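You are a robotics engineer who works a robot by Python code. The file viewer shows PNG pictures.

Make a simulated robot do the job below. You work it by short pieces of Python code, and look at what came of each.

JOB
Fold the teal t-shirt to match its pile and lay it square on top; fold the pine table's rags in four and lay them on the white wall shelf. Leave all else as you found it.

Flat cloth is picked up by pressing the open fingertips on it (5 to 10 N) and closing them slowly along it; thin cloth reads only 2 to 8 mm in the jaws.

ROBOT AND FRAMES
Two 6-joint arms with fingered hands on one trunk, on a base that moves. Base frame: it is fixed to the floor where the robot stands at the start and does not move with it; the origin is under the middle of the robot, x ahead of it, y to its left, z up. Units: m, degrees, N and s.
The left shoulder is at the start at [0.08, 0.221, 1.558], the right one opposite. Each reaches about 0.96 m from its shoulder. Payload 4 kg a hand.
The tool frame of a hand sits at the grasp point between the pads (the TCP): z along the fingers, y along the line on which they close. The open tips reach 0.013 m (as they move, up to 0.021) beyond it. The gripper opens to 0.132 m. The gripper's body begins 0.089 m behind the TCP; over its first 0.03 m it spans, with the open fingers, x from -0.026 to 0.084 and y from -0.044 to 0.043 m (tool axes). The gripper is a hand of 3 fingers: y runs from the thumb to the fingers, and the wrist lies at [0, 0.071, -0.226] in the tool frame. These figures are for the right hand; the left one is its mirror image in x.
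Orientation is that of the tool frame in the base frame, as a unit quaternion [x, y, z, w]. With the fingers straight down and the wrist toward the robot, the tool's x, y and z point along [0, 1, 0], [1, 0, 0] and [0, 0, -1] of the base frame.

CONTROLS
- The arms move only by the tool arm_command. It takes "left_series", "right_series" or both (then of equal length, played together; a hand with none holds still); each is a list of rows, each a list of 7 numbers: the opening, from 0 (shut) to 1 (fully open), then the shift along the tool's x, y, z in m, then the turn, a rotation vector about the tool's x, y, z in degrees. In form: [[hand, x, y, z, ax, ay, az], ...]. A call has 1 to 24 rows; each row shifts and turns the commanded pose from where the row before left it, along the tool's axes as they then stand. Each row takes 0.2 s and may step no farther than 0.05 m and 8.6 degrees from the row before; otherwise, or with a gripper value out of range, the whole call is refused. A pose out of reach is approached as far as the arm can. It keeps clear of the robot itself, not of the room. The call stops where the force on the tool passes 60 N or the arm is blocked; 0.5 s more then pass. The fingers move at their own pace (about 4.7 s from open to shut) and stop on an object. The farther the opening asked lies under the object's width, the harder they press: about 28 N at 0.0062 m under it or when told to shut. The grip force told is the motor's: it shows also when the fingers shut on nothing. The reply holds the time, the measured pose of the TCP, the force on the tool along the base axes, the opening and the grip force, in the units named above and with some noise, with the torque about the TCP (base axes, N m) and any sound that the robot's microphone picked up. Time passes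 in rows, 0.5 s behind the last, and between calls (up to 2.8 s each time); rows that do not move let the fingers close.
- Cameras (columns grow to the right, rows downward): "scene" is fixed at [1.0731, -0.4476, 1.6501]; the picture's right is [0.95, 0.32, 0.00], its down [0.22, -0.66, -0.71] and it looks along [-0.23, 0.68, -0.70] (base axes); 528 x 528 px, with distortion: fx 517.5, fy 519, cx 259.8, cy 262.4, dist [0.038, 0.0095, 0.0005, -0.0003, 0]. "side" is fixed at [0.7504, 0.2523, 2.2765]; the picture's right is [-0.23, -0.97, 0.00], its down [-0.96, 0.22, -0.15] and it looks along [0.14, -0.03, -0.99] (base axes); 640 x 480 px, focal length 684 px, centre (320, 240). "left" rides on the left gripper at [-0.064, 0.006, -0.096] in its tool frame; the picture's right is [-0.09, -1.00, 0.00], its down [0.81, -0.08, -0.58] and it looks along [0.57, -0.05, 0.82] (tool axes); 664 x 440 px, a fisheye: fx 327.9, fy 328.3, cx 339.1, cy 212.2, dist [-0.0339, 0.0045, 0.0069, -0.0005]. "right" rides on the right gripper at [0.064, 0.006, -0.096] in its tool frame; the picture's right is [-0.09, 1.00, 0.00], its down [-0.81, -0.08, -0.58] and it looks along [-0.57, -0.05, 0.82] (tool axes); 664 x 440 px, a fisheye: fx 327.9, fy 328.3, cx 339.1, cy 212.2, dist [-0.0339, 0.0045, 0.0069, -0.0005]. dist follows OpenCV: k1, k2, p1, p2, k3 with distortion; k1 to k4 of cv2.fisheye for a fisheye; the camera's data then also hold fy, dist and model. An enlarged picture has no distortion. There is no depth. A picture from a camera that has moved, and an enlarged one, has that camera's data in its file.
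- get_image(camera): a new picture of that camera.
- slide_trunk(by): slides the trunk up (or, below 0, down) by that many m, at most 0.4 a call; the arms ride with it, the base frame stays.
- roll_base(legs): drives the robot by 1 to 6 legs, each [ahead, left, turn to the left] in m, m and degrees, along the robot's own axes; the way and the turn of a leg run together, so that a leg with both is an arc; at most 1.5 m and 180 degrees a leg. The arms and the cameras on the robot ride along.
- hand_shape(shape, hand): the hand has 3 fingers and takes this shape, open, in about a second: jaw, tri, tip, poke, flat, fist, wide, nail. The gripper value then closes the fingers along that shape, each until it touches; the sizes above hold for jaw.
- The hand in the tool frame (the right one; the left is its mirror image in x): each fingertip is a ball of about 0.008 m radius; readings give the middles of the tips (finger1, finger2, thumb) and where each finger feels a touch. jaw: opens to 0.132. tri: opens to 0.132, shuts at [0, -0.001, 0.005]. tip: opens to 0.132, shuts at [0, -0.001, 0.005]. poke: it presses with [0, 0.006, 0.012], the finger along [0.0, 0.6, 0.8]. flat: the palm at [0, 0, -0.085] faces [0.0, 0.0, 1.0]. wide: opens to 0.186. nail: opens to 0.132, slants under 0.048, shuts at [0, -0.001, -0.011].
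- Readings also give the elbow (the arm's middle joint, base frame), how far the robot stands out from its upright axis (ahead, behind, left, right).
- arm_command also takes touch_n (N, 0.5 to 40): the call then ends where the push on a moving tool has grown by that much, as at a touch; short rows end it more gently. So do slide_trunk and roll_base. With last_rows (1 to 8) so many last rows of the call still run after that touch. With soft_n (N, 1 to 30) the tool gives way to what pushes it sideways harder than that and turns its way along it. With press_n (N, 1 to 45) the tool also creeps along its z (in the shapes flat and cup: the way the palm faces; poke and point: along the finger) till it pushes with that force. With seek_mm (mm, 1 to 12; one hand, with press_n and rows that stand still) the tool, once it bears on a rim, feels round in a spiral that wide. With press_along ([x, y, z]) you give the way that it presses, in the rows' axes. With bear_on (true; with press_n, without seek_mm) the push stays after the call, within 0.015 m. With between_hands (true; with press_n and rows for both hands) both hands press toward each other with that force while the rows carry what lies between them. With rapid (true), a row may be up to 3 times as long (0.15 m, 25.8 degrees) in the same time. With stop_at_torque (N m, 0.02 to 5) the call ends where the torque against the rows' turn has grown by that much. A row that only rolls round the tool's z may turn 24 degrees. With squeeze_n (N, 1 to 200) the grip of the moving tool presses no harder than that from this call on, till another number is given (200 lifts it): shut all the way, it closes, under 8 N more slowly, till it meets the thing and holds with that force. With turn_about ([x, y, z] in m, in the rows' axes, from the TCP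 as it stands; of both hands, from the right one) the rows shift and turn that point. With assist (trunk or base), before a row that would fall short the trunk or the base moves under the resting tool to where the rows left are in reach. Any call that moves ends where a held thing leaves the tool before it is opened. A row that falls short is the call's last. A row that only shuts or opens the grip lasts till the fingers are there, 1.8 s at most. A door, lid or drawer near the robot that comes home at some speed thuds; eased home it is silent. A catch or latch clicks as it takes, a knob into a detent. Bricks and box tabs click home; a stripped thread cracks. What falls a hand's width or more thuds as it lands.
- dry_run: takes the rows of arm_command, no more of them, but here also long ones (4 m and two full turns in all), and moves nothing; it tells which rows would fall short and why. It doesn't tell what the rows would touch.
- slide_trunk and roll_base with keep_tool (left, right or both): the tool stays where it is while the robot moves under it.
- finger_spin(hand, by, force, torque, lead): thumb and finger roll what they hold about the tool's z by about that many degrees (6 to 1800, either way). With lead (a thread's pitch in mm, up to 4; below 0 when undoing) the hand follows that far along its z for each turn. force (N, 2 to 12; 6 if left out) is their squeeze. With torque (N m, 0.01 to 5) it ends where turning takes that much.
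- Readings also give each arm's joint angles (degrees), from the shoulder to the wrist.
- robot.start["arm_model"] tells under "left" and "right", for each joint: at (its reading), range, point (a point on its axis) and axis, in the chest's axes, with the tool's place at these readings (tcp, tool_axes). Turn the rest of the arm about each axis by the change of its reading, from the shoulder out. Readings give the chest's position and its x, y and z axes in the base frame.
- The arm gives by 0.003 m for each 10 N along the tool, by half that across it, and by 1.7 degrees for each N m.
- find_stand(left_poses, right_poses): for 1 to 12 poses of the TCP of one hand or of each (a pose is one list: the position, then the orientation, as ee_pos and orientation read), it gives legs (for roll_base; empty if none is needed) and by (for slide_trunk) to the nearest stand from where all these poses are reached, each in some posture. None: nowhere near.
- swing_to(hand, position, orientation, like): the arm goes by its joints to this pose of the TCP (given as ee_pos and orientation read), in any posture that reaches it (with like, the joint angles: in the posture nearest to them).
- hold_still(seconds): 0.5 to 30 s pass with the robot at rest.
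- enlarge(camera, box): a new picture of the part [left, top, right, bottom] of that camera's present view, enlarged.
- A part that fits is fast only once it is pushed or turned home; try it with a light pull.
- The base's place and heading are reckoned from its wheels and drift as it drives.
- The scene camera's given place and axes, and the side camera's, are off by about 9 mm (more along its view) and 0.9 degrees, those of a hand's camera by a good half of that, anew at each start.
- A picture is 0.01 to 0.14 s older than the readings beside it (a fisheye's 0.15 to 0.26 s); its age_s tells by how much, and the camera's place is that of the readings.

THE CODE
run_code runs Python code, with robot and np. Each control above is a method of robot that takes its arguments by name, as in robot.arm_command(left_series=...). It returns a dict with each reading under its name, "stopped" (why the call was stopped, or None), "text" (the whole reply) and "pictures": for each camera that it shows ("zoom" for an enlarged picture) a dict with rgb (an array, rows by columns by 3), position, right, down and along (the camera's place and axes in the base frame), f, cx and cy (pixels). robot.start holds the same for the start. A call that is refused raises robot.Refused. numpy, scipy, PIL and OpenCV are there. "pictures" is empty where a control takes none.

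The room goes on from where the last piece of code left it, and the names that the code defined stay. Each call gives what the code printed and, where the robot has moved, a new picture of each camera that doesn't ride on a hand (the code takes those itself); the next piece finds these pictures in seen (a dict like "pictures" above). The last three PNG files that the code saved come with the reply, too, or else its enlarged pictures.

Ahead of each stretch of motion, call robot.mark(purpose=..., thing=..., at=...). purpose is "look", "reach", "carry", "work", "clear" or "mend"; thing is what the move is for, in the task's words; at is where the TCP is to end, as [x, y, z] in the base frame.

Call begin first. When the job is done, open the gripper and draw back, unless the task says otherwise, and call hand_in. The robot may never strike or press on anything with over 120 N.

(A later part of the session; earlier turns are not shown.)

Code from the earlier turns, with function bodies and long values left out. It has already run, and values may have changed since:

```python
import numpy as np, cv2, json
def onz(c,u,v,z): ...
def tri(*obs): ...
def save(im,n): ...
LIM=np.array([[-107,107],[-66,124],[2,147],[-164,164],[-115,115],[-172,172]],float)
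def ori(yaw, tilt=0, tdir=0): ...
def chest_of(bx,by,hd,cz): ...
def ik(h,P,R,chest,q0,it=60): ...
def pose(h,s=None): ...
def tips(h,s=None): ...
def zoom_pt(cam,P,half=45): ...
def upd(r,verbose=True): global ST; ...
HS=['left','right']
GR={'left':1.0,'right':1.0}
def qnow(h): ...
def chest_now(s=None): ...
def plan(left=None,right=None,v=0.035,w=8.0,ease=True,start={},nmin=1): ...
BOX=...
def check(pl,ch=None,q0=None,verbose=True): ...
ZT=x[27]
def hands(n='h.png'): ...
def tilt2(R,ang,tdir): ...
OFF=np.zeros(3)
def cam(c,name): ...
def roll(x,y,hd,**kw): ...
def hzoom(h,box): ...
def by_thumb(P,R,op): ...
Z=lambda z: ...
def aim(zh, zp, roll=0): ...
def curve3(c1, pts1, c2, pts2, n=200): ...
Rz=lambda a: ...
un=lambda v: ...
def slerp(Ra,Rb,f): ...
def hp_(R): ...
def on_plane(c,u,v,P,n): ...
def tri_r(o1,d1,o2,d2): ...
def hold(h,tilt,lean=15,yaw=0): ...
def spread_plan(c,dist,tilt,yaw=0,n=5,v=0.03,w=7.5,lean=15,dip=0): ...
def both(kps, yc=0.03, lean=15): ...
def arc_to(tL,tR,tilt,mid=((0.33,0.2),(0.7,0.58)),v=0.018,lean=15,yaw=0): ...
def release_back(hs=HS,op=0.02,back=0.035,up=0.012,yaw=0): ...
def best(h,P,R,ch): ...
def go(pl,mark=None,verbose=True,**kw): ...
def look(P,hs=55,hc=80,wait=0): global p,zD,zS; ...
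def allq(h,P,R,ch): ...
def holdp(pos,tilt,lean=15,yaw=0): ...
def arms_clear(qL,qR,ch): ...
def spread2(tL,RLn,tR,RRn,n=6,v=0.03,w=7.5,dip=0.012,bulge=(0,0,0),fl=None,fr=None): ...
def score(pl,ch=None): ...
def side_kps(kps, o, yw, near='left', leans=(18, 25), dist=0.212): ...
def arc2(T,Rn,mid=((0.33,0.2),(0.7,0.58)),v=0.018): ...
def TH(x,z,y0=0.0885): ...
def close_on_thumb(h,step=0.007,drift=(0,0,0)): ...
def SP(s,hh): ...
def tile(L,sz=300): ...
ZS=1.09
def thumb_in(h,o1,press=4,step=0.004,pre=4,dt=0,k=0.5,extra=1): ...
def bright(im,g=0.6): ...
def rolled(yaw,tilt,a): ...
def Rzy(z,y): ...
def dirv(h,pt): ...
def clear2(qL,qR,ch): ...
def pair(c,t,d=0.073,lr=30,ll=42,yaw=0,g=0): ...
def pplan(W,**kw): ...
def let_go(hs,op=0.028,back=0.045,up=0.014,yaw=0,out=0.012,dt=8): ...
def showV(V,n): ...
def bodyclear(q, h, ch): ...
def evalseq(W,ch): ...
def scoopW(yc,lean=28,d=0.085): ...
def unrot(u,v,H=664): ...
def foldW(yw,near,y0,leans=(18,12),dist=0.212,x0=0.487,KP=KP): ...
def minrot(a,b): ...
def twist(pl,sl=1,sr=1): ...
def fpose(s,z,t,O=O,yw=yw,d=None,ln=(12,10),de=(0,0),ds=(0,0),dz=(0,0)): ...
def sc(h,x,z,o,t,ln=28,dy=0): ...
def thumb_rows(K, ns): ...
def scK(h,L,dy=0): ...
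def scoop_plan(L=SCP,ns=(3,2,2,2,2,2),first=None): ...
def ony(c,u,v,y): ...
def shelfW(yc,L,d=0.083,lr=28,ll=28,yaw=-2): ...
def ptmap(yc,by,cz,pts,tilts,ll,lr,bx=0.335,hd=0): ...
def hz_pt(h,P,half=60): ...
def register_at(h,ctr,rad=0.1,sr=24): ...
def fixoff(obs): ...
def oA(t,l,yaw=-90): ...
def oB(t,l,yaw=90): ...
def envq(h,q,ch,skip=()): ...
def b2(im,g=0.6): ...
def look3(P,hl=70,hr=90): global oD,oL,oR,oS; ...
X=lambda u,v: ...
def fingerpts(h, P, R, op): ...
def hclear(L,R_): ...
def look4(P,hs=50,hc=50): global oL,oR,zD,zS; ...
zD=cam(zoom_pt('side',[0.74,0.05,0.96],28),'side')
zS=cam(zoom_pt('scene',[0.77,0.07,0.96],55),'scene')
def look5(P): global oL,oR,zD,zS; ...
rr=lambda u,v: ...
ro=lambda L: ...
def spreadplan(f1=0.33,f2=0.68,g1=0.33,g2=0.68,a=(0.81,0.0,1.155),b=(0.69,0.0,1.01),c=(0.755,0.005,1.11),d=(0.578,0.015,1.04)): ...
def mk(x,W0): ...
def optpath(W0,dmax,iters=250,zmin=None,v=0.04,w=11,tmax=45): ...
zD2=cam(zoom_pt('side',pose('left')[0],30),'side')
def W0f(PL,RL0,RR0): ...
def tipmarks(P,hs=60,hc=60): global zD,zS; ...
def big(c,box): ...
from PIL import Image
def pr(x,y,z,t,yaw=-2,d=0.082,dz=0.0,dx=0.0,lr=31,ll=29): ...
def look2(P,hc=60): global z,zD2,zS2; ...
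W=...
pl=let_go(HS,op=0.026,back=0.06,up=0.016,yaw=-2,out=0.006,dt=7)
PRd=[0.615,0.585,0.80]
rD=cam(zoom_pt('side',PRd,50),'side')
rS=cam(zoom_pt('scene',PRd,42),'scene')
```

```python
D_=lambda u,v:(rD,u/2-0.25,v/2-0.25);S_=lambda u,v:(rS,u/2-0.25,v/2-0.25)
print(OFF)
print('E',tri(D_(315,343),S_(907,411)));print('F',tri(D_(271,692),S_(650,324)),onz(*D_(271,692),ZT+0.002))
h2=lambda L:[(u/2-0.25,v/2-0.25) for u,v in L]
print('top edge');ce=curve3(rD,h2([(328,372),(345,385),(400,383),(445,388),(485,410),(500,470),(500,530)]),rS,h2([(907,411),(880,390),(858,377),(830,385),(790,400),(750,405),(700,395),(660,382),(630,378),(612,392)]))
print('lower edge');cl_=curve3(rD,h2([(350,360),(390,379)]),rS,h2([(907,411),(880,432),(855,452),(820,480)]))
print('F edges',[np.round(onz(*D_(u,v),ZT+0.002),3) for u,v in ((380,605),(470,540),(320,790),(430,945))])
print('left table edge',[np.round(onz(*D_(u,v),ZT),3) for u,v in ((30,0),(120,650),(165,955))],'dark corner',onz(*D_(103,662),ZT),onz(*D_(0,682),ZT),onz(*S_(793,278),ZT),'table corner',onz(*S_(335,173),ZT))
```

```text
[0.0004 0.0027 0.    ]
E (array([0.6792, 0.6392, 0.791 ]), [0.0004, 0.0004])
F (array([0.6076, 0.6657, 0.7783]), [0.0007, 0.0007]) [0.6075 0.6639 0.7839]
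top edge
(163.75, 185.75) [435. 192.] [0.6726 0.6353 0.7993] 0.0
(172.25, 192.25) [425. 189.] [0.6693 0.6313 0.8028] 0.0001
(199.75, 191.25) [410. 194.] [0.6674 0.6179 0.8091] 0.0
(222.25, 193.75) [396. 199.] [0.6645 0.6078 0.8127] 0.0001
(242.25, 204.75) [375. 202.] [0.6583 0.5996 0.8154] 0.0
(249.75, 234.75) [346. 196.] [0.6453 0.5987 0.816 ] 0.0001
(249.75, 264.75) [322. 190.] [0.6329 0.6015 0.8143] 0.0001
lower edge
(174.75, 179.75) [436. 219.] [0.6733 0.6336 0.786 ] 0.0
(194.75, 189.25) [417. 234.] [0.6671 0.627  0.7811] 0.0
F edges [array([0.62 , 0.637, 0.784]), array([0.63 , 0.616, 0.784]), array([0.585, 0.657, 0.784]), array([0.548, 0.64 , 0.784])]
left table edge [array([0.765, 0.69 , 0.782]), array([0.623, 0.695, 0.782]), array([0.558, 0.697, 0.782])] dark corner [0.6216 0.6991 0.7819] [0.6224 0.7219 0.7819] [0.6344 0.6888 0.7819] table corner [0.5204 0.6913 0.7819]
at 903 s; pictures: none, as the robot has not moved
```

```python
BOX['table']=([0.505,-0.27,0.7],[1.2,0.695,0.78]);BOX['dark']=([0.62,0.70,0.7],[1.2,1.6,0.80]);BOX['red']=([0.53,0.50,0.7],[0.72,0.66,0.83])
def oE(yaw,lean,t=0): return tilt2(tilt2(ori(yaw),t,yaw),lean,yaw-90)
def oF(t,yaw=-70,lean=0): return hold('left',t,lean,yaw)
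for bx_,by_,hd in ((0.2,0.55,0),(0.2,0.65,0),(0.12,0.6,0),(0.15,0.7,-15),(0.2,0.5,15),(0.2,0.75,-20),(0.1,0.5,0)):
  for cz in (1.42,1.5):
    ch=chest_of(bx_,by_,hd,cz);o=[]
    for yaw,lean,t in ((-35,15,15),(-35,30,15),(-35,30,30)):
        q=best('right',[0.669,0.625,0.803],oE(yaw,lean,t),ch);o.append(q and (int(np.minimum(q-LIM[:,0],LIM[:,1]-np.array(q)).min()),q[2],q[4]))
    f=[best('left',P,oF(t),ch) for P,t in (([0.59,0.665,0.765],55),([0.575,0.715,0.785],62))]
    print(bx_,by_,hd,cz,o,f)
```

```text
0.2 0.55 0 1.42 [(11, 54, -104), None, (10, 12, -92)] [[7, -16, 96, 15, -77, -80], [23, -17, 97, 22, -82, -96]]
0.2 0.55 0 1.5 [None, None, None] [[7, -11, 77, 16, -64, -83], [23, -12, 78, 24, -69, -102]]
0.2 0.65 0 1.42 [(3, 71, -112), (1, 49, -114), (3, 56, -112)] [[-15, -15, 95, 13, -72, -58], [0, -20, 99, 22, -73, -75]]
0.2 0.65 0 1.5 [(18, 50, -97), None, (10, 12, -84)] [[-15, -10, 76, 14, -58, -62], [0, -15, 81, 24, -60, -81]]
0.12 0.6 0 1.42 [(16, 36, -99), None, None] [[-3, -5, 85, 14, -75, -69], [9, -7, 88, 22, -78, -83]]
0.12 0.6 0 1.5 [None, None, None] [[-3, 1, 65, 16, -61, -74], [9, -2, 69, 24, -64, -89]]
0.15 0.7 -15 1.42 [(11, 41, -104), None, None] [[-5, -15, 95, 12, -71, -53], [10, -20, 99, 21, -71, -70]]
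0.15 0.7 -15 1.5 [None, None, None] [[-5, -10, 76, 14, -57, -57], [10, -15, 81, 23, -58, -76]]
0.2 0.5 15 1.42 [(10, 63, -105), (12, 31, -103), (12, 36, -103)] [[-3, -7, 87, 15, -79, -84], [10, -7, 88, 22, -84, -98]]
0.2 0.5 15 1.5 [(27, 38, -88), None, None] [[-3, -1, 68, 16, -65, -88], [10, -1, 68, 23, -70, -103]]
0.2 0.75 -20 1.42 [(4, 59, -111), (7, 30, -108), (7, 47, -108)] [[-14, -21, 100, 9, -67, -38], [0, -29, 104, 19, -63, -57]]
0.2 0.75 -20 1.5 [(23, 31, -92), None, None] [[-14, -16, 81, 11, -54, -41], [1, -23, 86, 22, -51, -62]]
0.1 0.5 0 1.42 [None, None, None] [[12, 0, 81, 15, -79, -85], [24, 0, 81, 22, -83, -97]]
0.1 0.5 0 1.5 [None, None, None] [[12, 6, 59, 17, -64, -90], [24, 6, 60, 24, -69, -103]]
at 903 s; pictures: none, as the robot has not moved
```

```python
RE=oE(-35,27,20);RE2=hold('right',38,-5,-70)
WW={'right':[([0.68,0.635,0.86],RE,0),([0.669,0.625,0.803],RE,0),([0.705,0.60,0.87],RE2,0),([0.705,0.60,0.87],RE2,0),([0.705,0.60,0.87],RE2,0),([0.705,0.60,0.87],RE2,0)],
    'left':[([0.53,0.72,0.87],hold('left',45,0,-80),0),([0.53,0.72,0.87],hold('left',45,0,-80),0),([0.592,0.61,0.805],hold('left',45,0,-80),0),([0.548,0.68,0.805],hold('left',45,0,-90),0),([0.565,0.75,0.77],hold('left',62,0,-105),0),([0.55,0.70,0.80],hold('left',58,0,-105),0)]}
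res=[]
for bx_ in (0.17,0.22):
  for by_ in (0.45,0.52,0.6):
    for hd in (5,15,25):
      for cz in (1.40,1.45):
        e=evalseq(WW,chest_of(bx_,by_,hd,cz))
        if e: res.append((e,bx_,by_,hd,cz))
for x in sorted(res,key=lambda x:-min(x[0][0]/300,x[0][1],x[0][2]+0.03))[:14]: print(x)
```

```text
((7, 0.028, 0.065, 82), 0.17, 0.52, 15, 1.45)
((6, 0.03, 0.068, 81), 0.22, 0.45, 25, 1.45)
((3, 0.021, 0.05, 83), 0.17, 0.6, 5, 1.45)
((2, 0.028, 0.055, 94), 0.22, 0.45, 15, 1.4)
((2, 0.029, 0.052, 85), 0.22, 0.52, 15, 1.45)
((0, 0.025, 0.071, 87), 0.17, 0.45, 25, 1.4)
((0, 0.024, 0.058, 76), 0.17, 0.52, 25, 1.45)
at 903 s; pictures: none, as the robot has not moved
```

```python
print(evalseq(WW,chest_of(0.19,0.50,17,1.45)),evalseq(WW,chest_of(0.18,0.51,17,1.45)))
robot.mark(purpose='reach',thing='red rag',at=[0.853,0.731,1.147])
roll(0.185,0.505,17)
robot.mark(purpose='reach',thing='red rag',at=[0.853,0.731,1.02])
r=upd(robot.slide_trunk(by=-0.127));print(chest_now()[0])
tipmarks((pose('left')[0]+pose('right')[0])/2,hs=60,hc=55);p=hands('b.png')
```

```text
(6, 0.029, 0.064, 83) (6, 0.028, 0.066, 82)
t 905.0 stopped None
  left [0.8415 0.8282 1.1479] F [-0.2, 2.9, -1.1] open 0.0274 ff 0.1 q [2.7, 28.9, 0.0, 77.9, 23.6, -104.2, -28.7]
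  right [0.8511 0.7345 1.1465] F [0.8, 1.4, -1.9] open 0.027 ff 0.1 q [-17.5, 23.0, 0.0, 86.7, 16.6, -92.5, 9.9]
[0.1865, 0.5068, 16.5] []
t 907.0 stopped None
  left [0.8408 0.8292 1.0216] F [-0.5, 1.9, -0.8] open 0.0274 ff 0.0 q [2.7, 29.0, 0.0, 77.8, 23.6, -104.3, -28.7]
  right [0.8505 0.7347 1.021 ] F [0.8, 1.8, -1.4] open 0.027 ff 0.0 q [-17.5, 23.0, 0.0, 86.8, 16.6, -92.6, 9.9]
[0.19   0.5083 1.4507]
left [[-29.0, 239.0], [-71.0, 234.0], [-2.0, 296.0]] [[948.0, 184.0], [967.0, 181.0], [899.0, 233.0]]
right [[123.0, 189.0], [170.0, 152.0], [194.0, 231.0]] [[931.0, 245.0], [943.0, 282.0], [875.0, 317.0]]
at 907 s; pictures: scene, side, a.png, b.png
```

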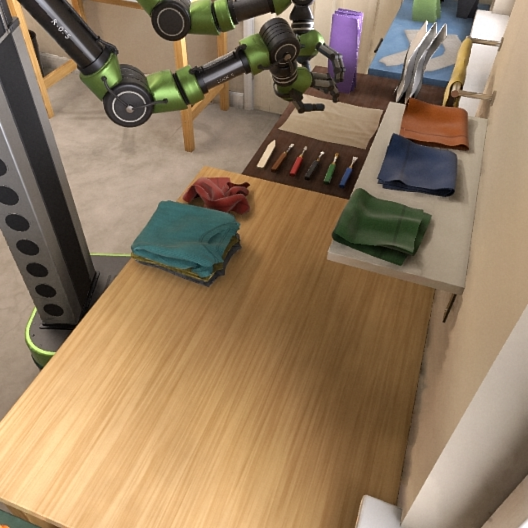

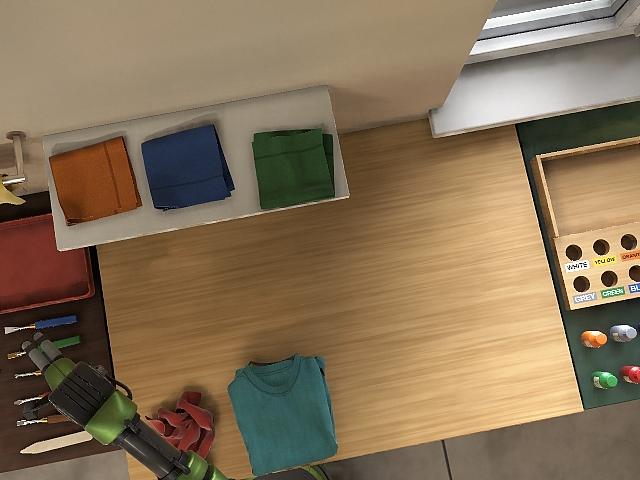

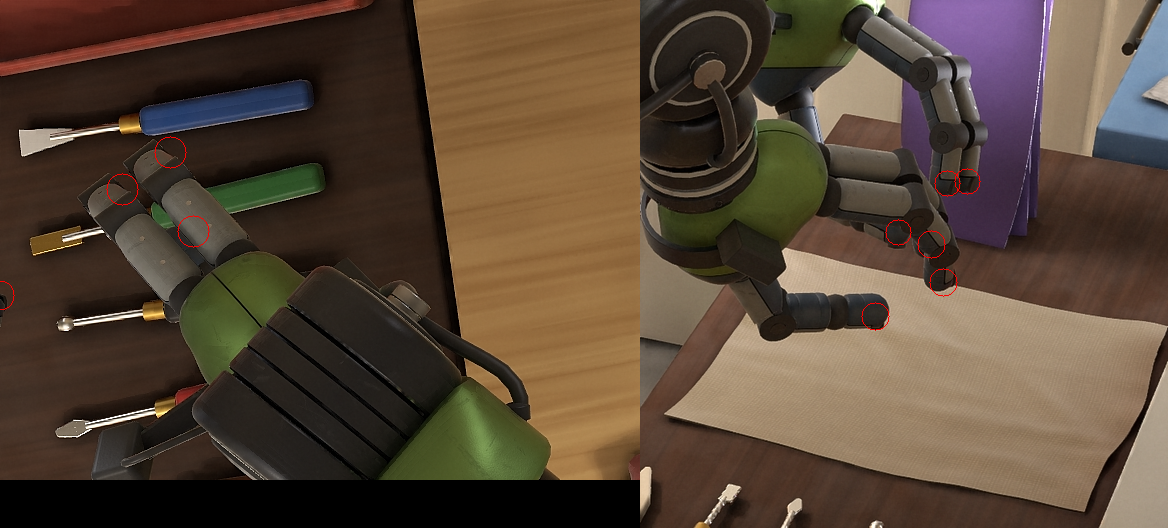

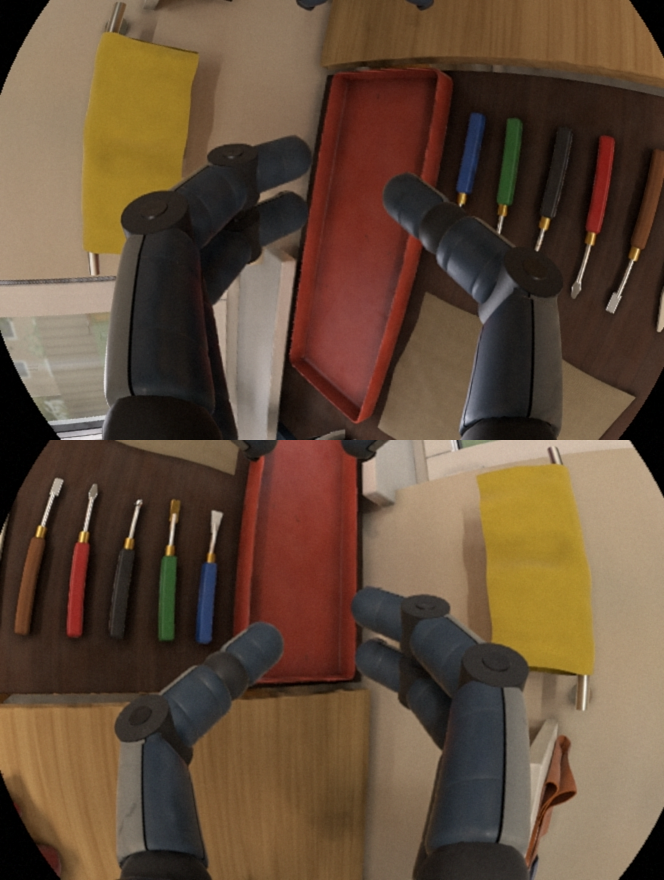

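```python
OFF[1]-=0.006
RF=hold('left',45,0,-80)
PL,RL0=pose('left');PR,RR0=pose('right')
RE=oE(-35,25,20)
W0={'left':[((0.72,0.84,1.0),slerp(RL0,RF,0.3),0.04),((0.59,0.80,0.95),slerp(RL0,RF,0.7),0.045),((0.53,0.735,0.89),RF,0.045)],
    'right':[((0.80,0.69,0.985),slerp(RR0,RE,0.25),0.022),((0.735,0.655,0.93),slerp(RR0,RE,0.62),0.02),((0.69,0.64,0.865),RE,0.018)]}
pl=plan(**W0,v=0.035,w=8.3);check(pl);print(score(pl))
```

```text
rows 14 bad [] 0 margin {'left': (1, 4, 4), 'right': (1, 4, 8)} dq {'left': 7, 'right': 9} arms (np.float64(0.054), 'cam', 'cam', 0) env (np.float64(0.016), 'R', 'fing', 'red', 13) qend {'left': [1, -8, 109, 5, -101, -97], 'right': [-28, 36, 46, 16, -109, 86]}
(0, np.float64(0.6820527091729218), np.float64(0.05356581361992292), np.float64(8.730189092836696))
at 907 s; pictures: none, as the robot has not moved
```

```python
W0={'left':[((0.73,0.84,0.965),slerp(RL0,RF,0.27),0.04),((0.595,0.80,0.915),slerp(RL0,RF,0.68),0.045),((0.53,0.735,0.875),RF,0.045)],
    'right':[((0.805,0.69,0.95),slerp(RR0,RE,0.22),0.022),((0.74,0.655,0.89),slerp(RR0,RE,0.6),0.02),((0.692,0.638,0.855),RE,0.018)]}
pl=plan(**W0,v=0.035,w=8.3)
r=go(pl,('reach','red rag','right'))
tipmarks([0.66,0.63,0.82],hs=55,hc=45);p=hands('b.png')
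oR=hzoom('right',[170,0,510,340]);oL=hz_pt('left',[0.63,0.62,0.80],80);save(np.hstack([b2(oL['rgb'],0.75),b2(oR['rgb'],0.75)]),'h.png')
```

```text
rows 14 bad [] 0 margin {'left': (7, 4, 5), 'right': (6, 4, 10)} dq {'left': 7, 'right': 8} arms (np.float64(0.054), 'cam', 'cam', 0) env (np.float64(0.006), 'R', 'fing', 'red', 13) qend {'left': [1, -8, 106, 5, -99, -97], 'right': [-28, 36, 43, 16, -106, 85]}
t 910.9 stopped None
  left [0.5305 0.7346 0.8738] F [-0.3, 1.9, -0.6] open 0.0452 ff 0.0 q [1.0, -8.4, 0.0, 106.5, 4.9, -98.5, -96.9]
  right [0.6919 0.6385 0.854 ] F [-0.1, -1.6, 0.0] open 0.0182 ff 0.0 q [-27.9, 35.7, 0.0, 43.9, 15.9, -106.8, 85.0]
  >> ["left joints allow a turn about the tool's z of: [70.0, -20.0]", "right joints allow a turn about the tool's z of: [90.0, -20.0]"]
left [[134.0, 617.0], [116.0, 567.0], [61.0, 609.0]] [[700.0, -49.0], [747.0, -44.0], [748.0, -17.0]]
right [[241.0, 141.0], [276.0, 163.0], [243.0, 221.0]] [[1029.0, 187.0], [990.0, 182.0], [960.0, 170.0]]
at 911 s; pictures: scene, side, a.png, b.png, h.png
```

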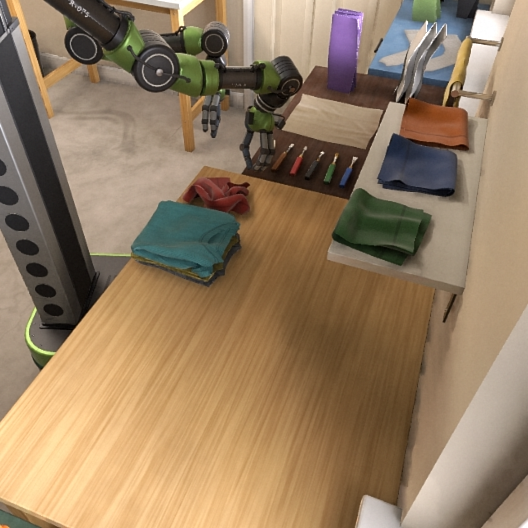

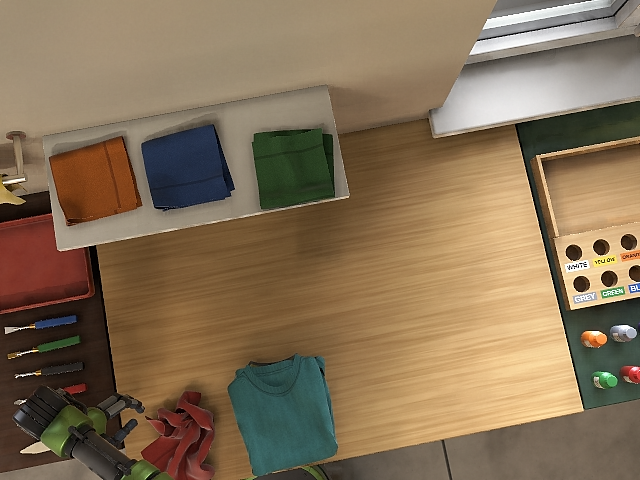

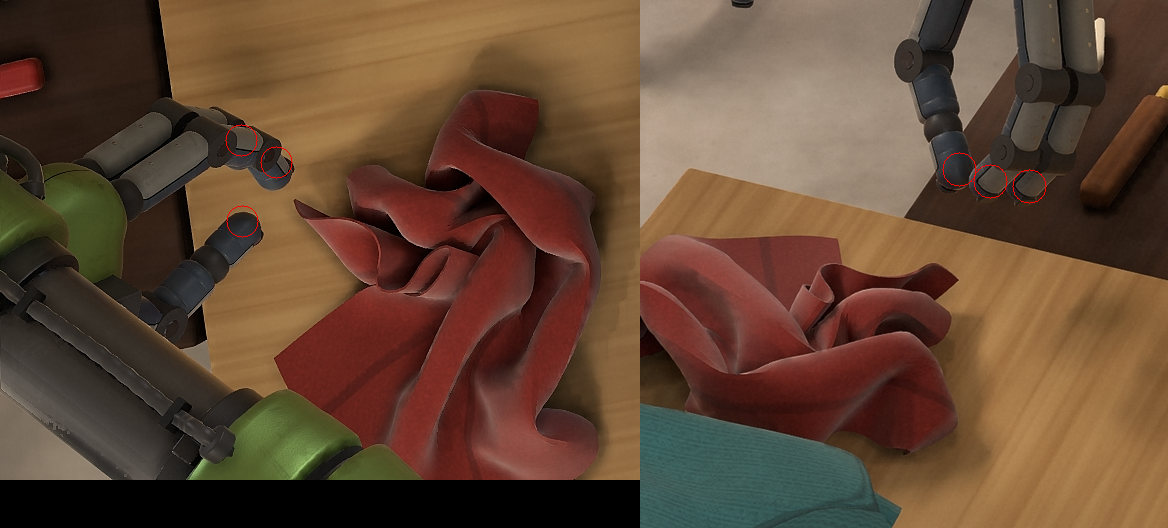

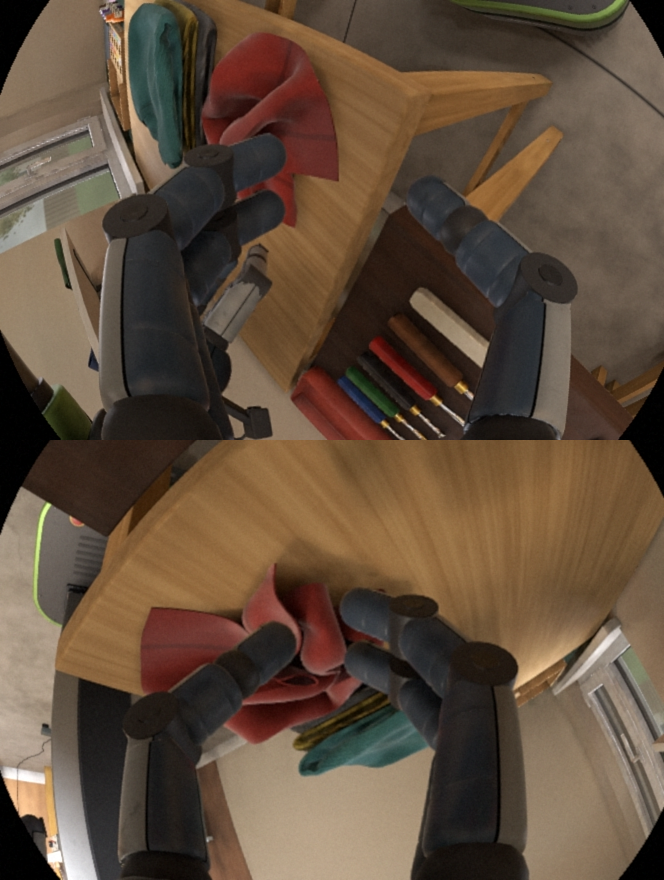

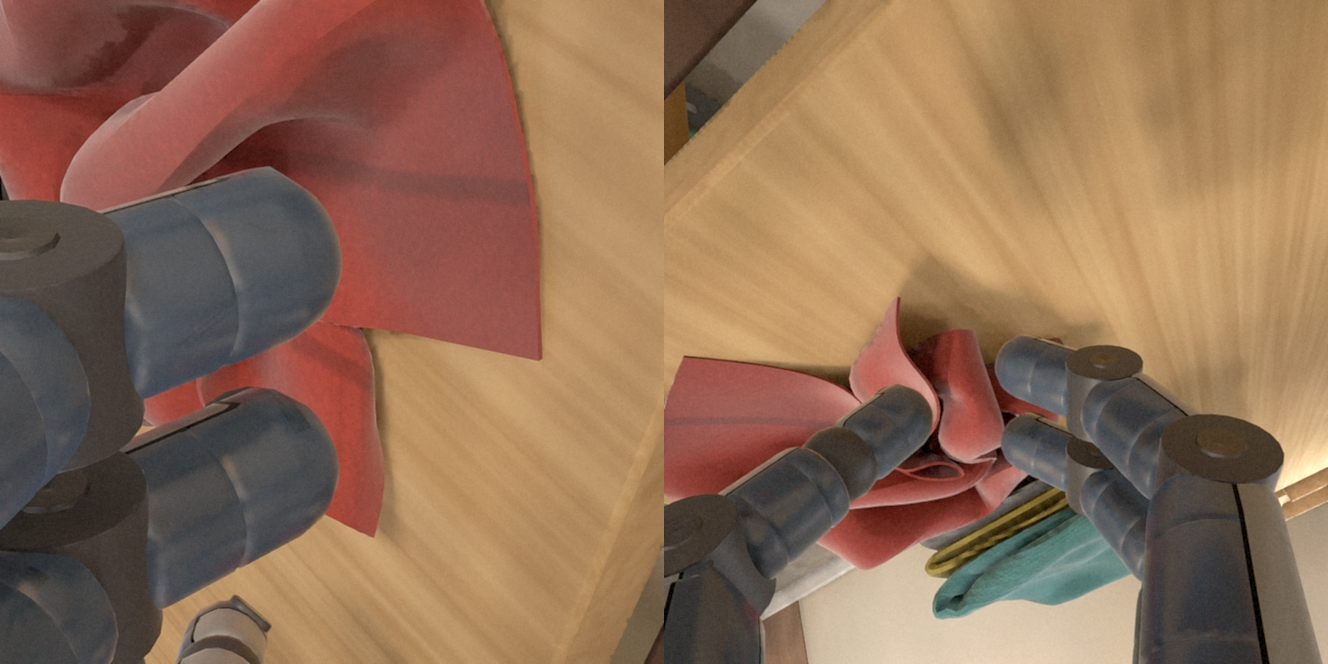

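```python
tr=tips('right')
s=fixoff([(zD,tr[2],243,228),(zD,tr[1],275,172),(zS,tr[2],953-640,173),(zS,tr[1],986-640,181)]);OFF[:2]+=s;print(OFF)
def shifted(c,s): c=dict(c);c['position']=np.array(c['position'])+np.r_[s,0];return c
zD=shifted(zD,s);zS=shifted(zS,s)
oR=hzoom('right',[225,105,365,245]);save(b2(oR['rgb'],0.7),'h.png')
print('E',tri((zD,294,199),(zS,958-640,279),(oL,375,537),(p['right'],275,564-440)))
print('F',tri((zD,274,358),(zS,838-640,237),(oL,541,359),(p['right'],152,607-440)))
print('table corner',onz(p['left'],412,93,ZT),onz(zS,688-640,168,ZT),'left edge',onz(p['left'],340,272,ZT),onz(p['right'],110,545-440,ZT),onz(zD,196,250,ZT),'dark corner',onz(p['left'],403,203,ZT),onz(zD,203,340,ZT))
```

```text
shift [ 0.0031 -0.0002] res [ 0.0001  0.0001  0.     -0.001   0.0011  0.0003  0.0002 -0.0013 -0.0018  0.0008  0.     -0.0003]
[ 0.0035 -0.0035  0.    ]
E (array([0.6835, 0.6309, 0.7948]), [0.0016, 0.0015, 0.0008, 0.0011])
F (array([0.6122, 0.6573, 0.7822]), [0.002, 0.001, 0.0008, 0.0011])
table corner [0.5188 0.6928 0.7819] [0.5223 0.6848 0.7819] left edge [0.7017 0.6868 0.7819] [0.6371 0.6998 0.7819] [0.6684 0.6859 0.7819] dark corner [0.5906 0.7153 0.7819] [0.6261 0.6902 0.7819]
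at 911 s; pictures: h.png
```

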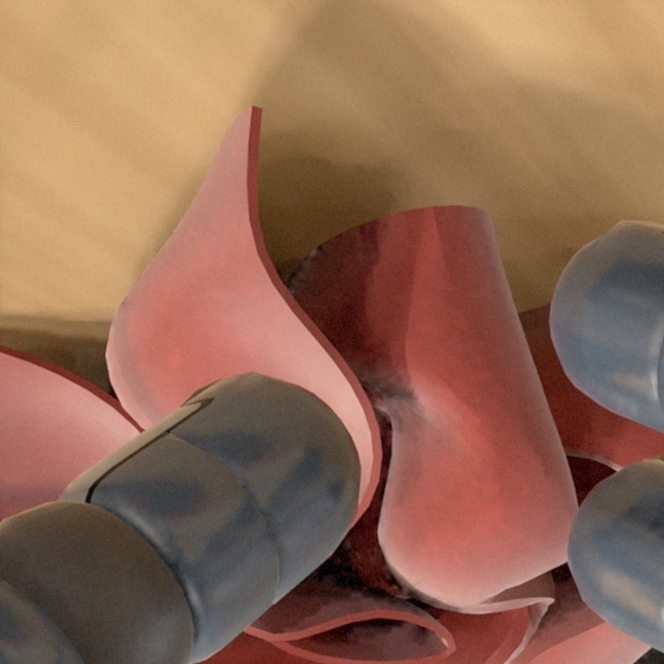

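```python
zD=cam(zoom_pt('side',[0.672,0.61,0.80],20),'side');zS=cam(zoom_pt('scene',[0.672,0.61,0.80],18),'scene');save(np.hstack([np.pad(b2(zD['rgb'],0.7),((0,48),(0,0),(0,0))),b2(zS['rgb'],0.7)]),'a.png')
```

```text
at 911 s; pictures: a.png
```

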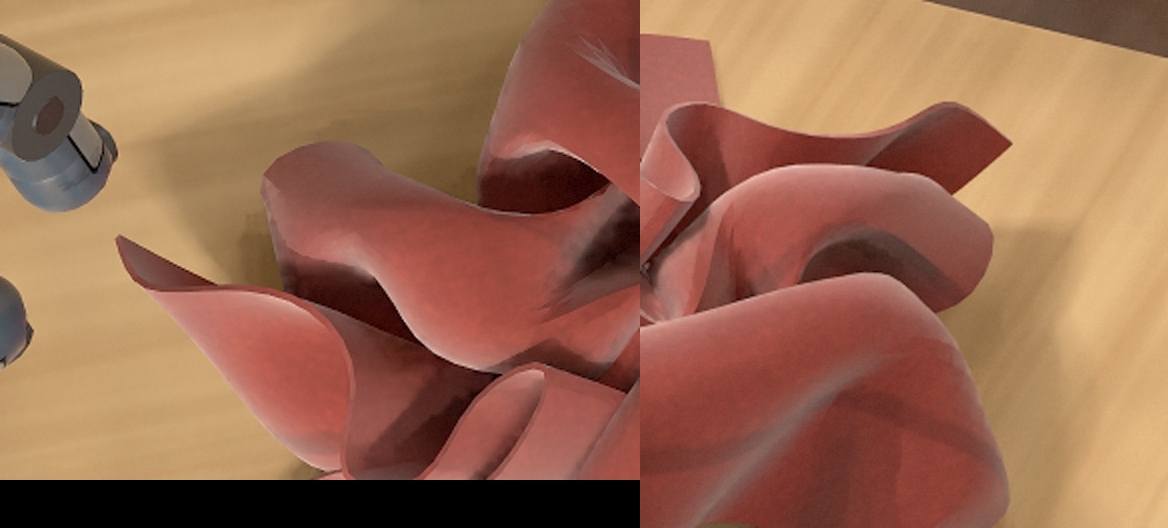

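```python
print('E',tri((zD,118,236),(zS,1012-640,144),(oR,256,107)))
eR=[(256,107),(254,170),(258,240),(290,300),(340,365),(370,410),(378,460),(365,510)]
print('top D-R');ce=curve3(zD,[(133,272),(153,289),(215,287),(275,293),(320,315),(350,370)],oR,eR)
print('top D-S');ce2=curve3(zD,[(133,272),(153,289),(215,287),(275,293),(320,315),(350,370)],zS,[(u-640,v) for u,v in [(1012,144),(980,118),(950,102),(925,110),(890,130),(850,137),(800,130),(750,113),(710,101)]])
print('fold end');cf=curve3(zD,[(282,280),(272,230),(262,188),(280,157),(325,142)],oR,[(290,280),(320,248),(380,220),(440,206),(488,210),(505,255)])
print('fold end S');cf=curve3(zD,[(262,188),(280,157),(325,142)],zS,[(u-640,v) for u,v in [(900,174),(930,178),(960,200),(992,232),(992,265),(965,300)]])
print('lower edge',[np.round(onz(oR,u,v,ZT+0.002),3) for u,v in ((160,250),(110,335))])
```

```text
E (array([0.6835, 0.6305, 0.7942]), [0.0019, 0.0015, 0.0011])
top D-R
(133, 272) [377. 463.] [0.6778 0.6195 0.8361] 0.0
(153, 289) [369. 493.] [0.6743 0.6165 0.8366] 0.0
(215, 287) [376. 469.] [0.6719 0.6082 0.8289] 0.0
(275, 293) [377. 465.] [0.6683 0.5999 0.8227] 0.0
(320, 315) [369. 493.] [0.6629 0.5934 0.8212] 0.0
(350, 370) [365. 510.] [0.6557 0.5891 0.8199] 0.0033
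top D-S
(133, 272) [327. 111.] [0.6758 0.6291 0.7993] 0.0001
(153, 289) [303. 104.] [0.6724 0.6254 0.8027] 0.0001
(215, 287) [272. 118.] [0.6706 0.6136 0.8074] 0.0
(275, 293) [236. 133.] [0.6675 0.6028 0.8108] 0.0
(320, 315) [195. 135.] [0.6625 0.5951 0.8145] 0.0
(350, 370) [136. 122.] [0.6525 0.591  0.8178] 0.0
fold end
(282, 280) [291. 279.] [0.6685 0.6051 0.7952] 0.0
(272, 230) [342. 238.] [0.6772 0.6052 0.7949] 0.0
(262, 188) [395. 217.] [0.6847 0.6051 0.7971] 0.0
(280, 157) [438. 206.] [0.6892 0.6012 0.7965] 0.0
(325, 142) [463. 208.] [0.6898 0.5939 0.7927] 0.0
fold end S
(262, 188) [328. 208.] [0.6846 0.6053 0.7962] 0.0
(280, 157) [343. 223.] [0.6892 0.6011 0.7968] 0.0
(325, 142) [330. 210.] [0.6905 0.5903 0.8081] 0.0
lower edge [array([0.655, 0.612, 0.784]), array([0.64 , 0.605, 0.784])]
at 911 s; pictures: none, as the robot has not moved
```

```python
def by_f2(P,R,op,sx=-1): return np.array(P,float)-R@np.array([sx*0.012,0.008+op/2,0.005])
for yaw,lean,t in ((-35,20,0),(-35,20,6),(-25,20,6),(-35,15,5),(-35,20,10),(-45,18,6)):
    R=oE(yaw,lean,t);out=[]
    for P,op in (((0.69,0.617,0.82),0.018),((0.689,0.616,0.801),0.02),((0.669,0.614,0.801),0.008)):
        T=by_f2(P,R,op);q,e=ik('right',T,R,chest_now(),qnow('right'));out.append((int(q[2]),int(q[4]),round(e,4)))
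    print(yaw,lean,t,out,np.round(by_f2((0.689,0.616,0.801),R,0.02)+R@np.array([0,-0.019,0.004]),4),np.round(T+R@np.array([0,-0.013,0.004]),4),np.round(T+R@np.array([0.012,0.012,0.005]),4))
```

```text
-35 20 0 [(31, -100, np.float64(0.0001)), (16, -92, np.float64(0.0002)), (33, -99, np.float64(0.0001))] [0.6654 0.6467 0.7978] [0.6552 0.6379 0.7978] [0.6819 0.6325 0.7928]
-35 20 6 [(37, -100, np.float64(0.0)), (28, -95, np.float64(0.0001)), (38, -99, np.float64(0.0))] [0.6647 0.6456 0.7942] [0.6547 0.6371 0.7954] [0.6819 0.6325 0.7928]
-25 20 6 [(37, -104, np.float64(0.0)), (29, -99, np.float64(0.0001)), (38, -102, np.float64(0.0))] [0.6599 0.6409 0.7942] [0.6509 0.6343 0.7954] [0.6785 0.6344 0.7928]
-35 15 5 [(48, -102, np.float64(0.0)), (42, -98, np.float64(0.0)), (49, -100, np.float64(0.0))] [0.6651 0.6462 0.7957] [0.655  0.6376 0.7968] [0.6823 0.633  0.7948]
-35 20 10 [(40, -100, np.float64(0.0002)), (32, -95, np.float64(0.0)), (41, -99, np.float64(0.0))] [0.6644 0.6447 0.7918] [0.6545 0.6365 0.7937] [0.6819 0.6325 0.7928]
-45 18 6 [(43, -97, np.float64(0.0002)), (36, -93, np.float64(0.0)), (45, -96, np.float64(0.0))] [0.6703 0.6495 0.7946] [0.6591 0.6394 0.7958] [0.6851 0.6301 0.7936]
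at 911 s; pictures: none, as the robot has not moved
```

```python
RE=oE(-35,18,5);PR,RR0=pose('right')
seq=[((0.691,0.619,0.835),slerp(RR0,RE,0.55),0.018),((0.690,0.617,0.815),RE,0.018),((0.688,0.616,0.802),RE,0.018),((0.679,0.6155,0.8005),RE,0.018),((0.670,0.6135,0.8005),RE,0.016)]
W=[(by_f2(P,R,op),R,op) for P,R,op in seq]
pl=plan(right=W,v=0.01,w=6)
r=go(pl,('reach','red rag','right'))
def look6(P):
    global zD,zS,oR,oL
    zD=cam(zoom_pt('side',P,24),'side');zS=cam(zoom_pt('scene',P,22),'scene');save(np.hstack([np.pad(b2(zD['rgb'],0.7),((0,48),(0,0),(0,0))),b2(zS['rgb'],0.7)]),'a.png')
    oR=hzoom('right',[220,80,440,300]);oL=hz_pt('left',P,50);save(np.hstack([b2(oL['rgb'],0.7),b2(oR['rgb'],0.7)]),'h.png')
look6([0.672,0.615,0.80]);print(tips('right'))
```

```text
rows 9 bad [] 0 margin {'right': (10, 4, 0)} dq {'right': 4} arms (np.float64(0.089), 'fing', 'fing', 1) env (np.float64(-0.025), 'R', 'fing', 'red', 6) qend {'right': [-22, 31, 43, 29, -100, 78]}
t 913.3 stopped None
  left [0.5308 0.7345 0.8736] F [-0.6, 2.0, -0.6] open 0.0452 ff 0.1 q [1.0, -8.4, 0.0, 106.4, 4.9, -98.5, -96.9]
  right [0.6637 0.6329 0.8005] F [0.4, -0.1, -0.5] open 0.0133 ff 0.1 q [-22.4, 30.1, 0.0, 45.0, 29.7, -100.7, 79.0]
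  >> ["right joints allow a turn about the tool's z of: [90.0, -20.0]"]
[[0.6806 0.6339 0.7932]
 [0.6674 0.6146 0.8013]
 [0.6531 0.6387 0.7959]]
at 914 s; pictures: scene, side, a.png, h.png
```

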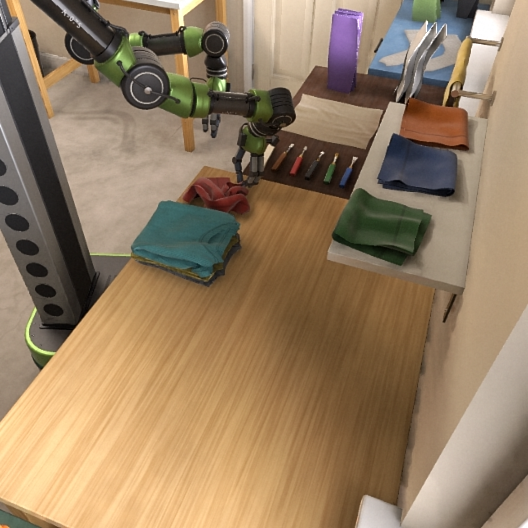

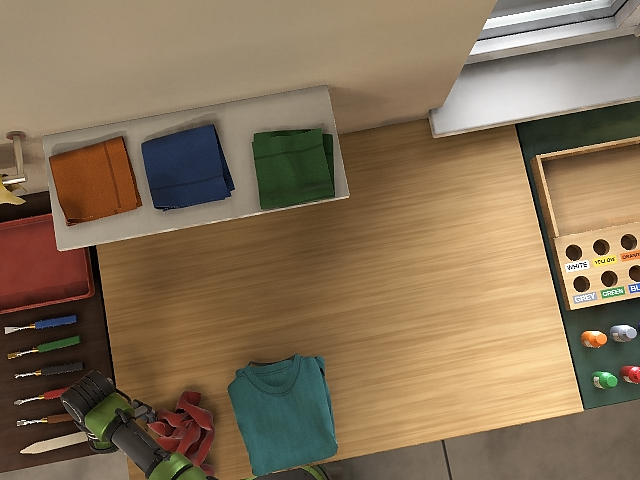

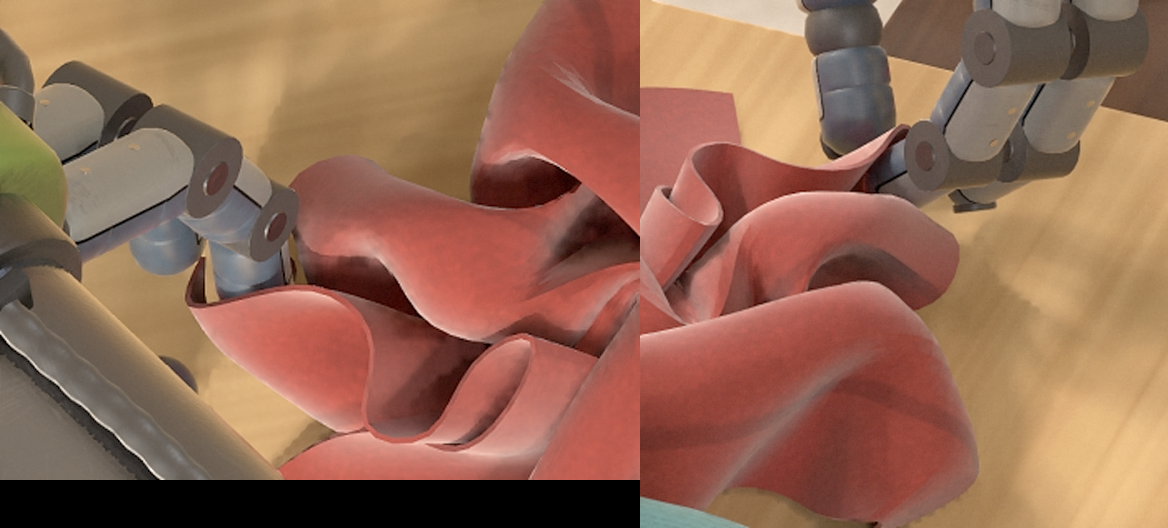

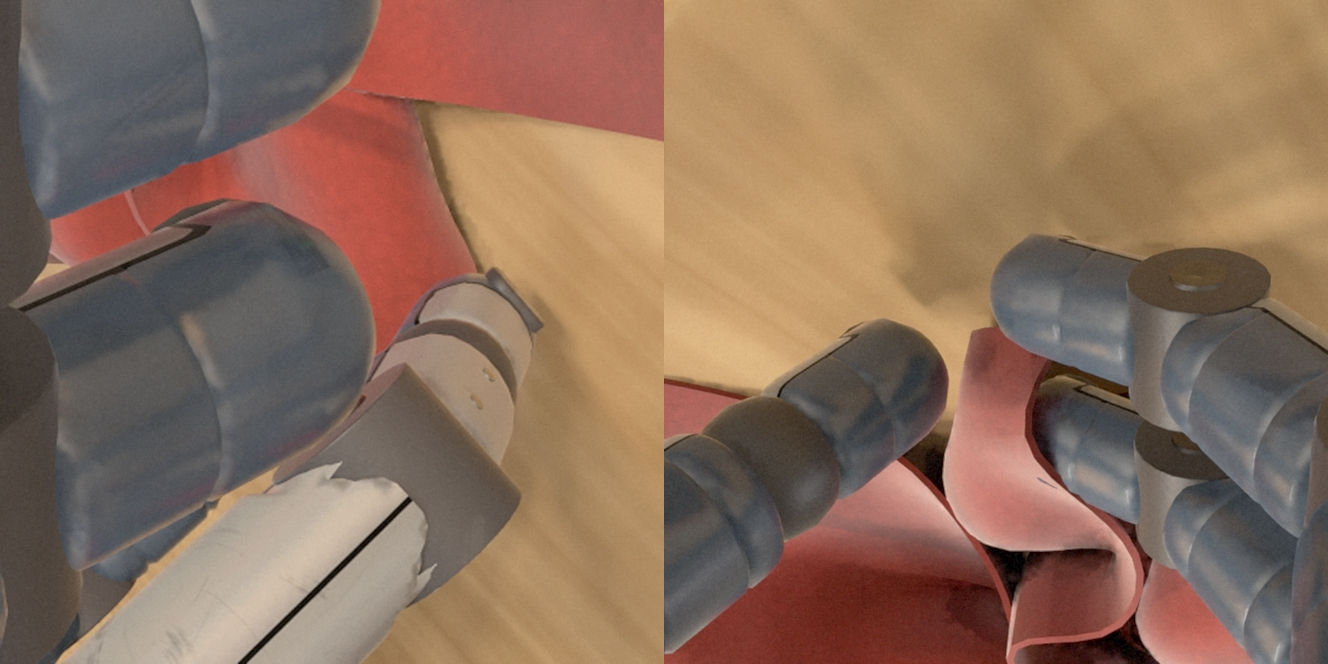

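```python
f2=tips('right')[1];PR,RR0=pose('right');seq=[]
ops=[0.016,0.016,0.010,0.005,0,0,0];act=[0.0133,0.0133,0.0133,0.009,0.004,0.001,0.0]
for i,(o,a) in enumerate(zip(ops,act)):
    R=Rz(16*min(1,(i+1)/3))@RR0;seq.append((by_f2(f2+np.array([-0.001,-0.001,0])*min(1,(i+1)/3),R,a),R,min(o/0.132,GR['right'])))
r=go({'right':seq},('reach','red rag','right'))
look6([0.668,0.618,0.80]);print(tips('right'))
```

```text
rows 7 bad [] 0 margin {'right': (9, 4, 2)} dq {'right': 4} arms (np.float64(0.08), 'fing', 'palm', 2) env (np.float64(-0.025), 'R', 'fing', 'red', 0) qend {'right': [-25, 32, 42, 23, -106, 66]}
t 915.5 stopped None
  left [0.5307 0.7345 0.8736] F [-0.5, 2.2, -0.8] open 0.0452 ff 0.1 q [1.0, -8.4, 0.0, 106.4, 4.9, -98.5, -96.9]
  right [0.6626 0.6291 0.8017] F [-0.3, -0.8, 0.1] open 0.0 ff 28.0 q [-24.7, 30.7, 0.0, 44.2, 23.3, -106.5, 66.8]
  >> ["right joints allow a turn about the tool's z of: [100.0, -30.0]"]
[[0.6662 0.6384 0.7938]
 [0.663  0.6153 0.8002]
 [0.6595 0.6286 0.7977]]
at 916 s; pictures: scene, side, a.png, h.png
```

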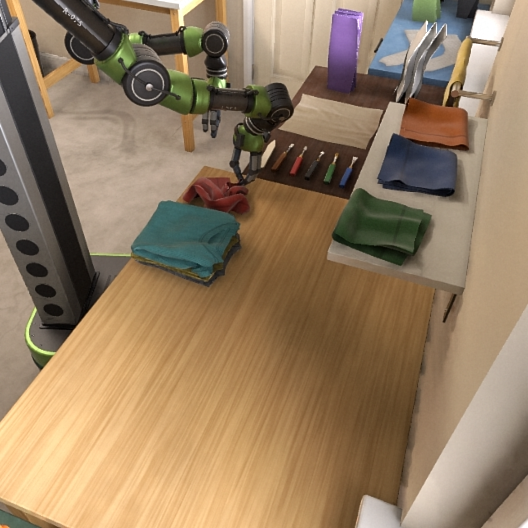

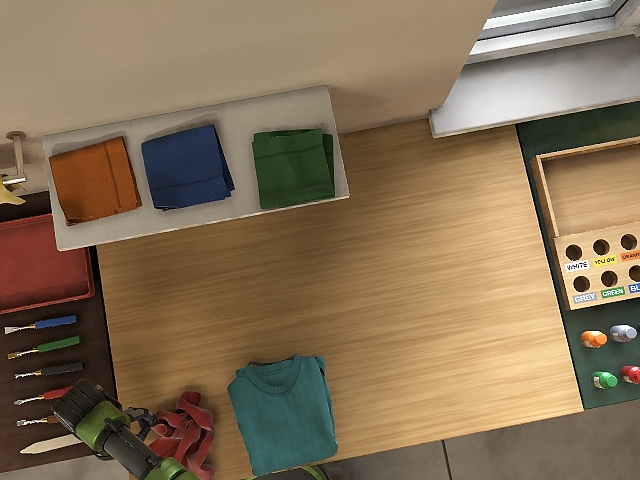

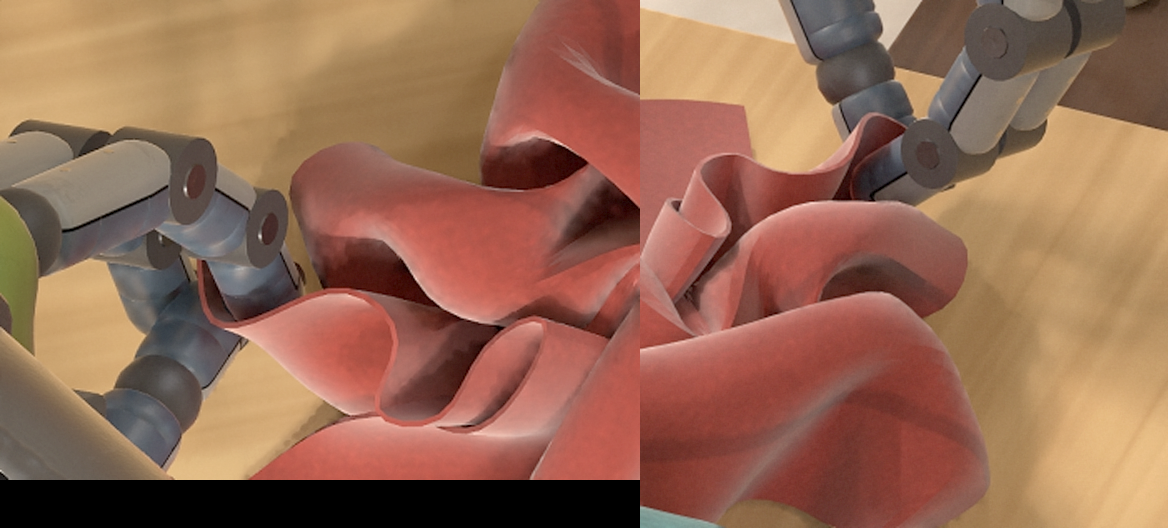

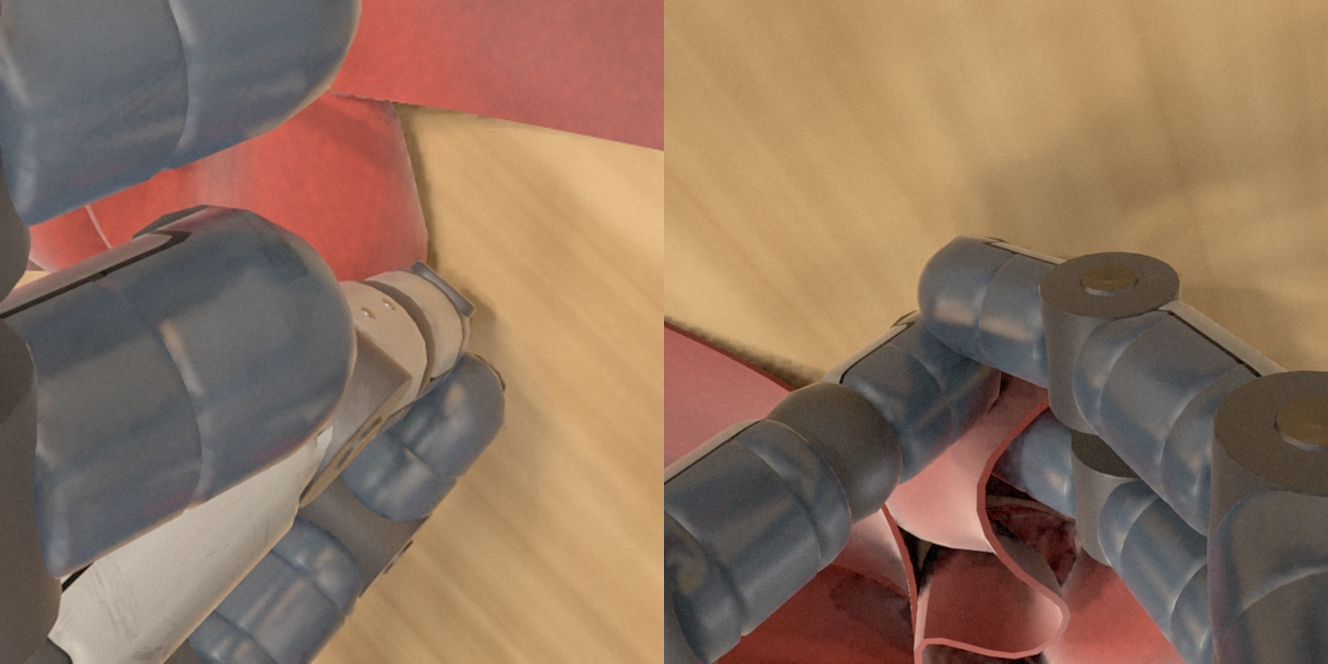

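```python
RE2=hold('right',36,0,-62);RF=hold('left',45,0,-80);PR,RR0=pose('right')
pl=plan(right=[((0.672,0.622,0.825),slerp(RR0,RE2,0.3),0),((0.70,0.605,0.855),RE2,0)],left=[((0.56,0.66,0.875),RF,0.07),(by_thumb((0.593,0.613,0.825),RF,0.07),RF,0.07)],v=0.02,w=6)
r=go(pl,('reach','red rag','left'))
def look7(P,hs=50,hc=42):
    global zD,zS,oR,oL
    zD=cam(zoom_pt('side',P,hs),'side');zS=cam(zoom_pt('scene',P,hc),'scene');save(np.hstack([np.pad(b2(zD['rgb'],0.75),((0,48),(0,0),(0,0))),b2(zS['rgb'],0.75)]),'a.png')
    oR=hzoom('right',[130,20,530,420]);oL=hzoom('left',[224,0,664,440]);save(np.hstack([b2(oL['rgb'],0.75),b2(oR['rgb'],0.75)]),'h.png')
look7([0.62,0.61,0.81])
```

```text
rows 12 bad [] 0 margin {'left': (17, 4, 0), 'right': (9, 4, 0)} dq {'left': 3, 'right': 5} arms (np.float64(-0.032), 'wrist', 'fore', 11) env (np.float64(-0.023), 'R', 'fing', 'red', 0) qend {'left': [-24, 1, 94, 5, -94, -72], 'right': [-29, 17, 75, 4, -91, 108]}
NOT RUN left hand would fall short: row 12 (row 12: the arm would meet the other arm; short by 0.005 m and 0.0 degrees; another posture of the arm reaches the last pose; with assist the robot looks for a place from which the rows are in reach)
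left fingertips at the last pose, as now bent (base frame): [[0.59, 0.559, 0.877], [0.613, 0.563, 0.877], [0.594, 0.604, 0.834]]
right fingertips at the last pose, as now bent (base frame): [[0.711, 0.609, 0.851], [0.692, 0.593, 0.852], [0.699, 0.605, 0.851]]
at 916 s; pictures: scene, side, a.png, h.png
```

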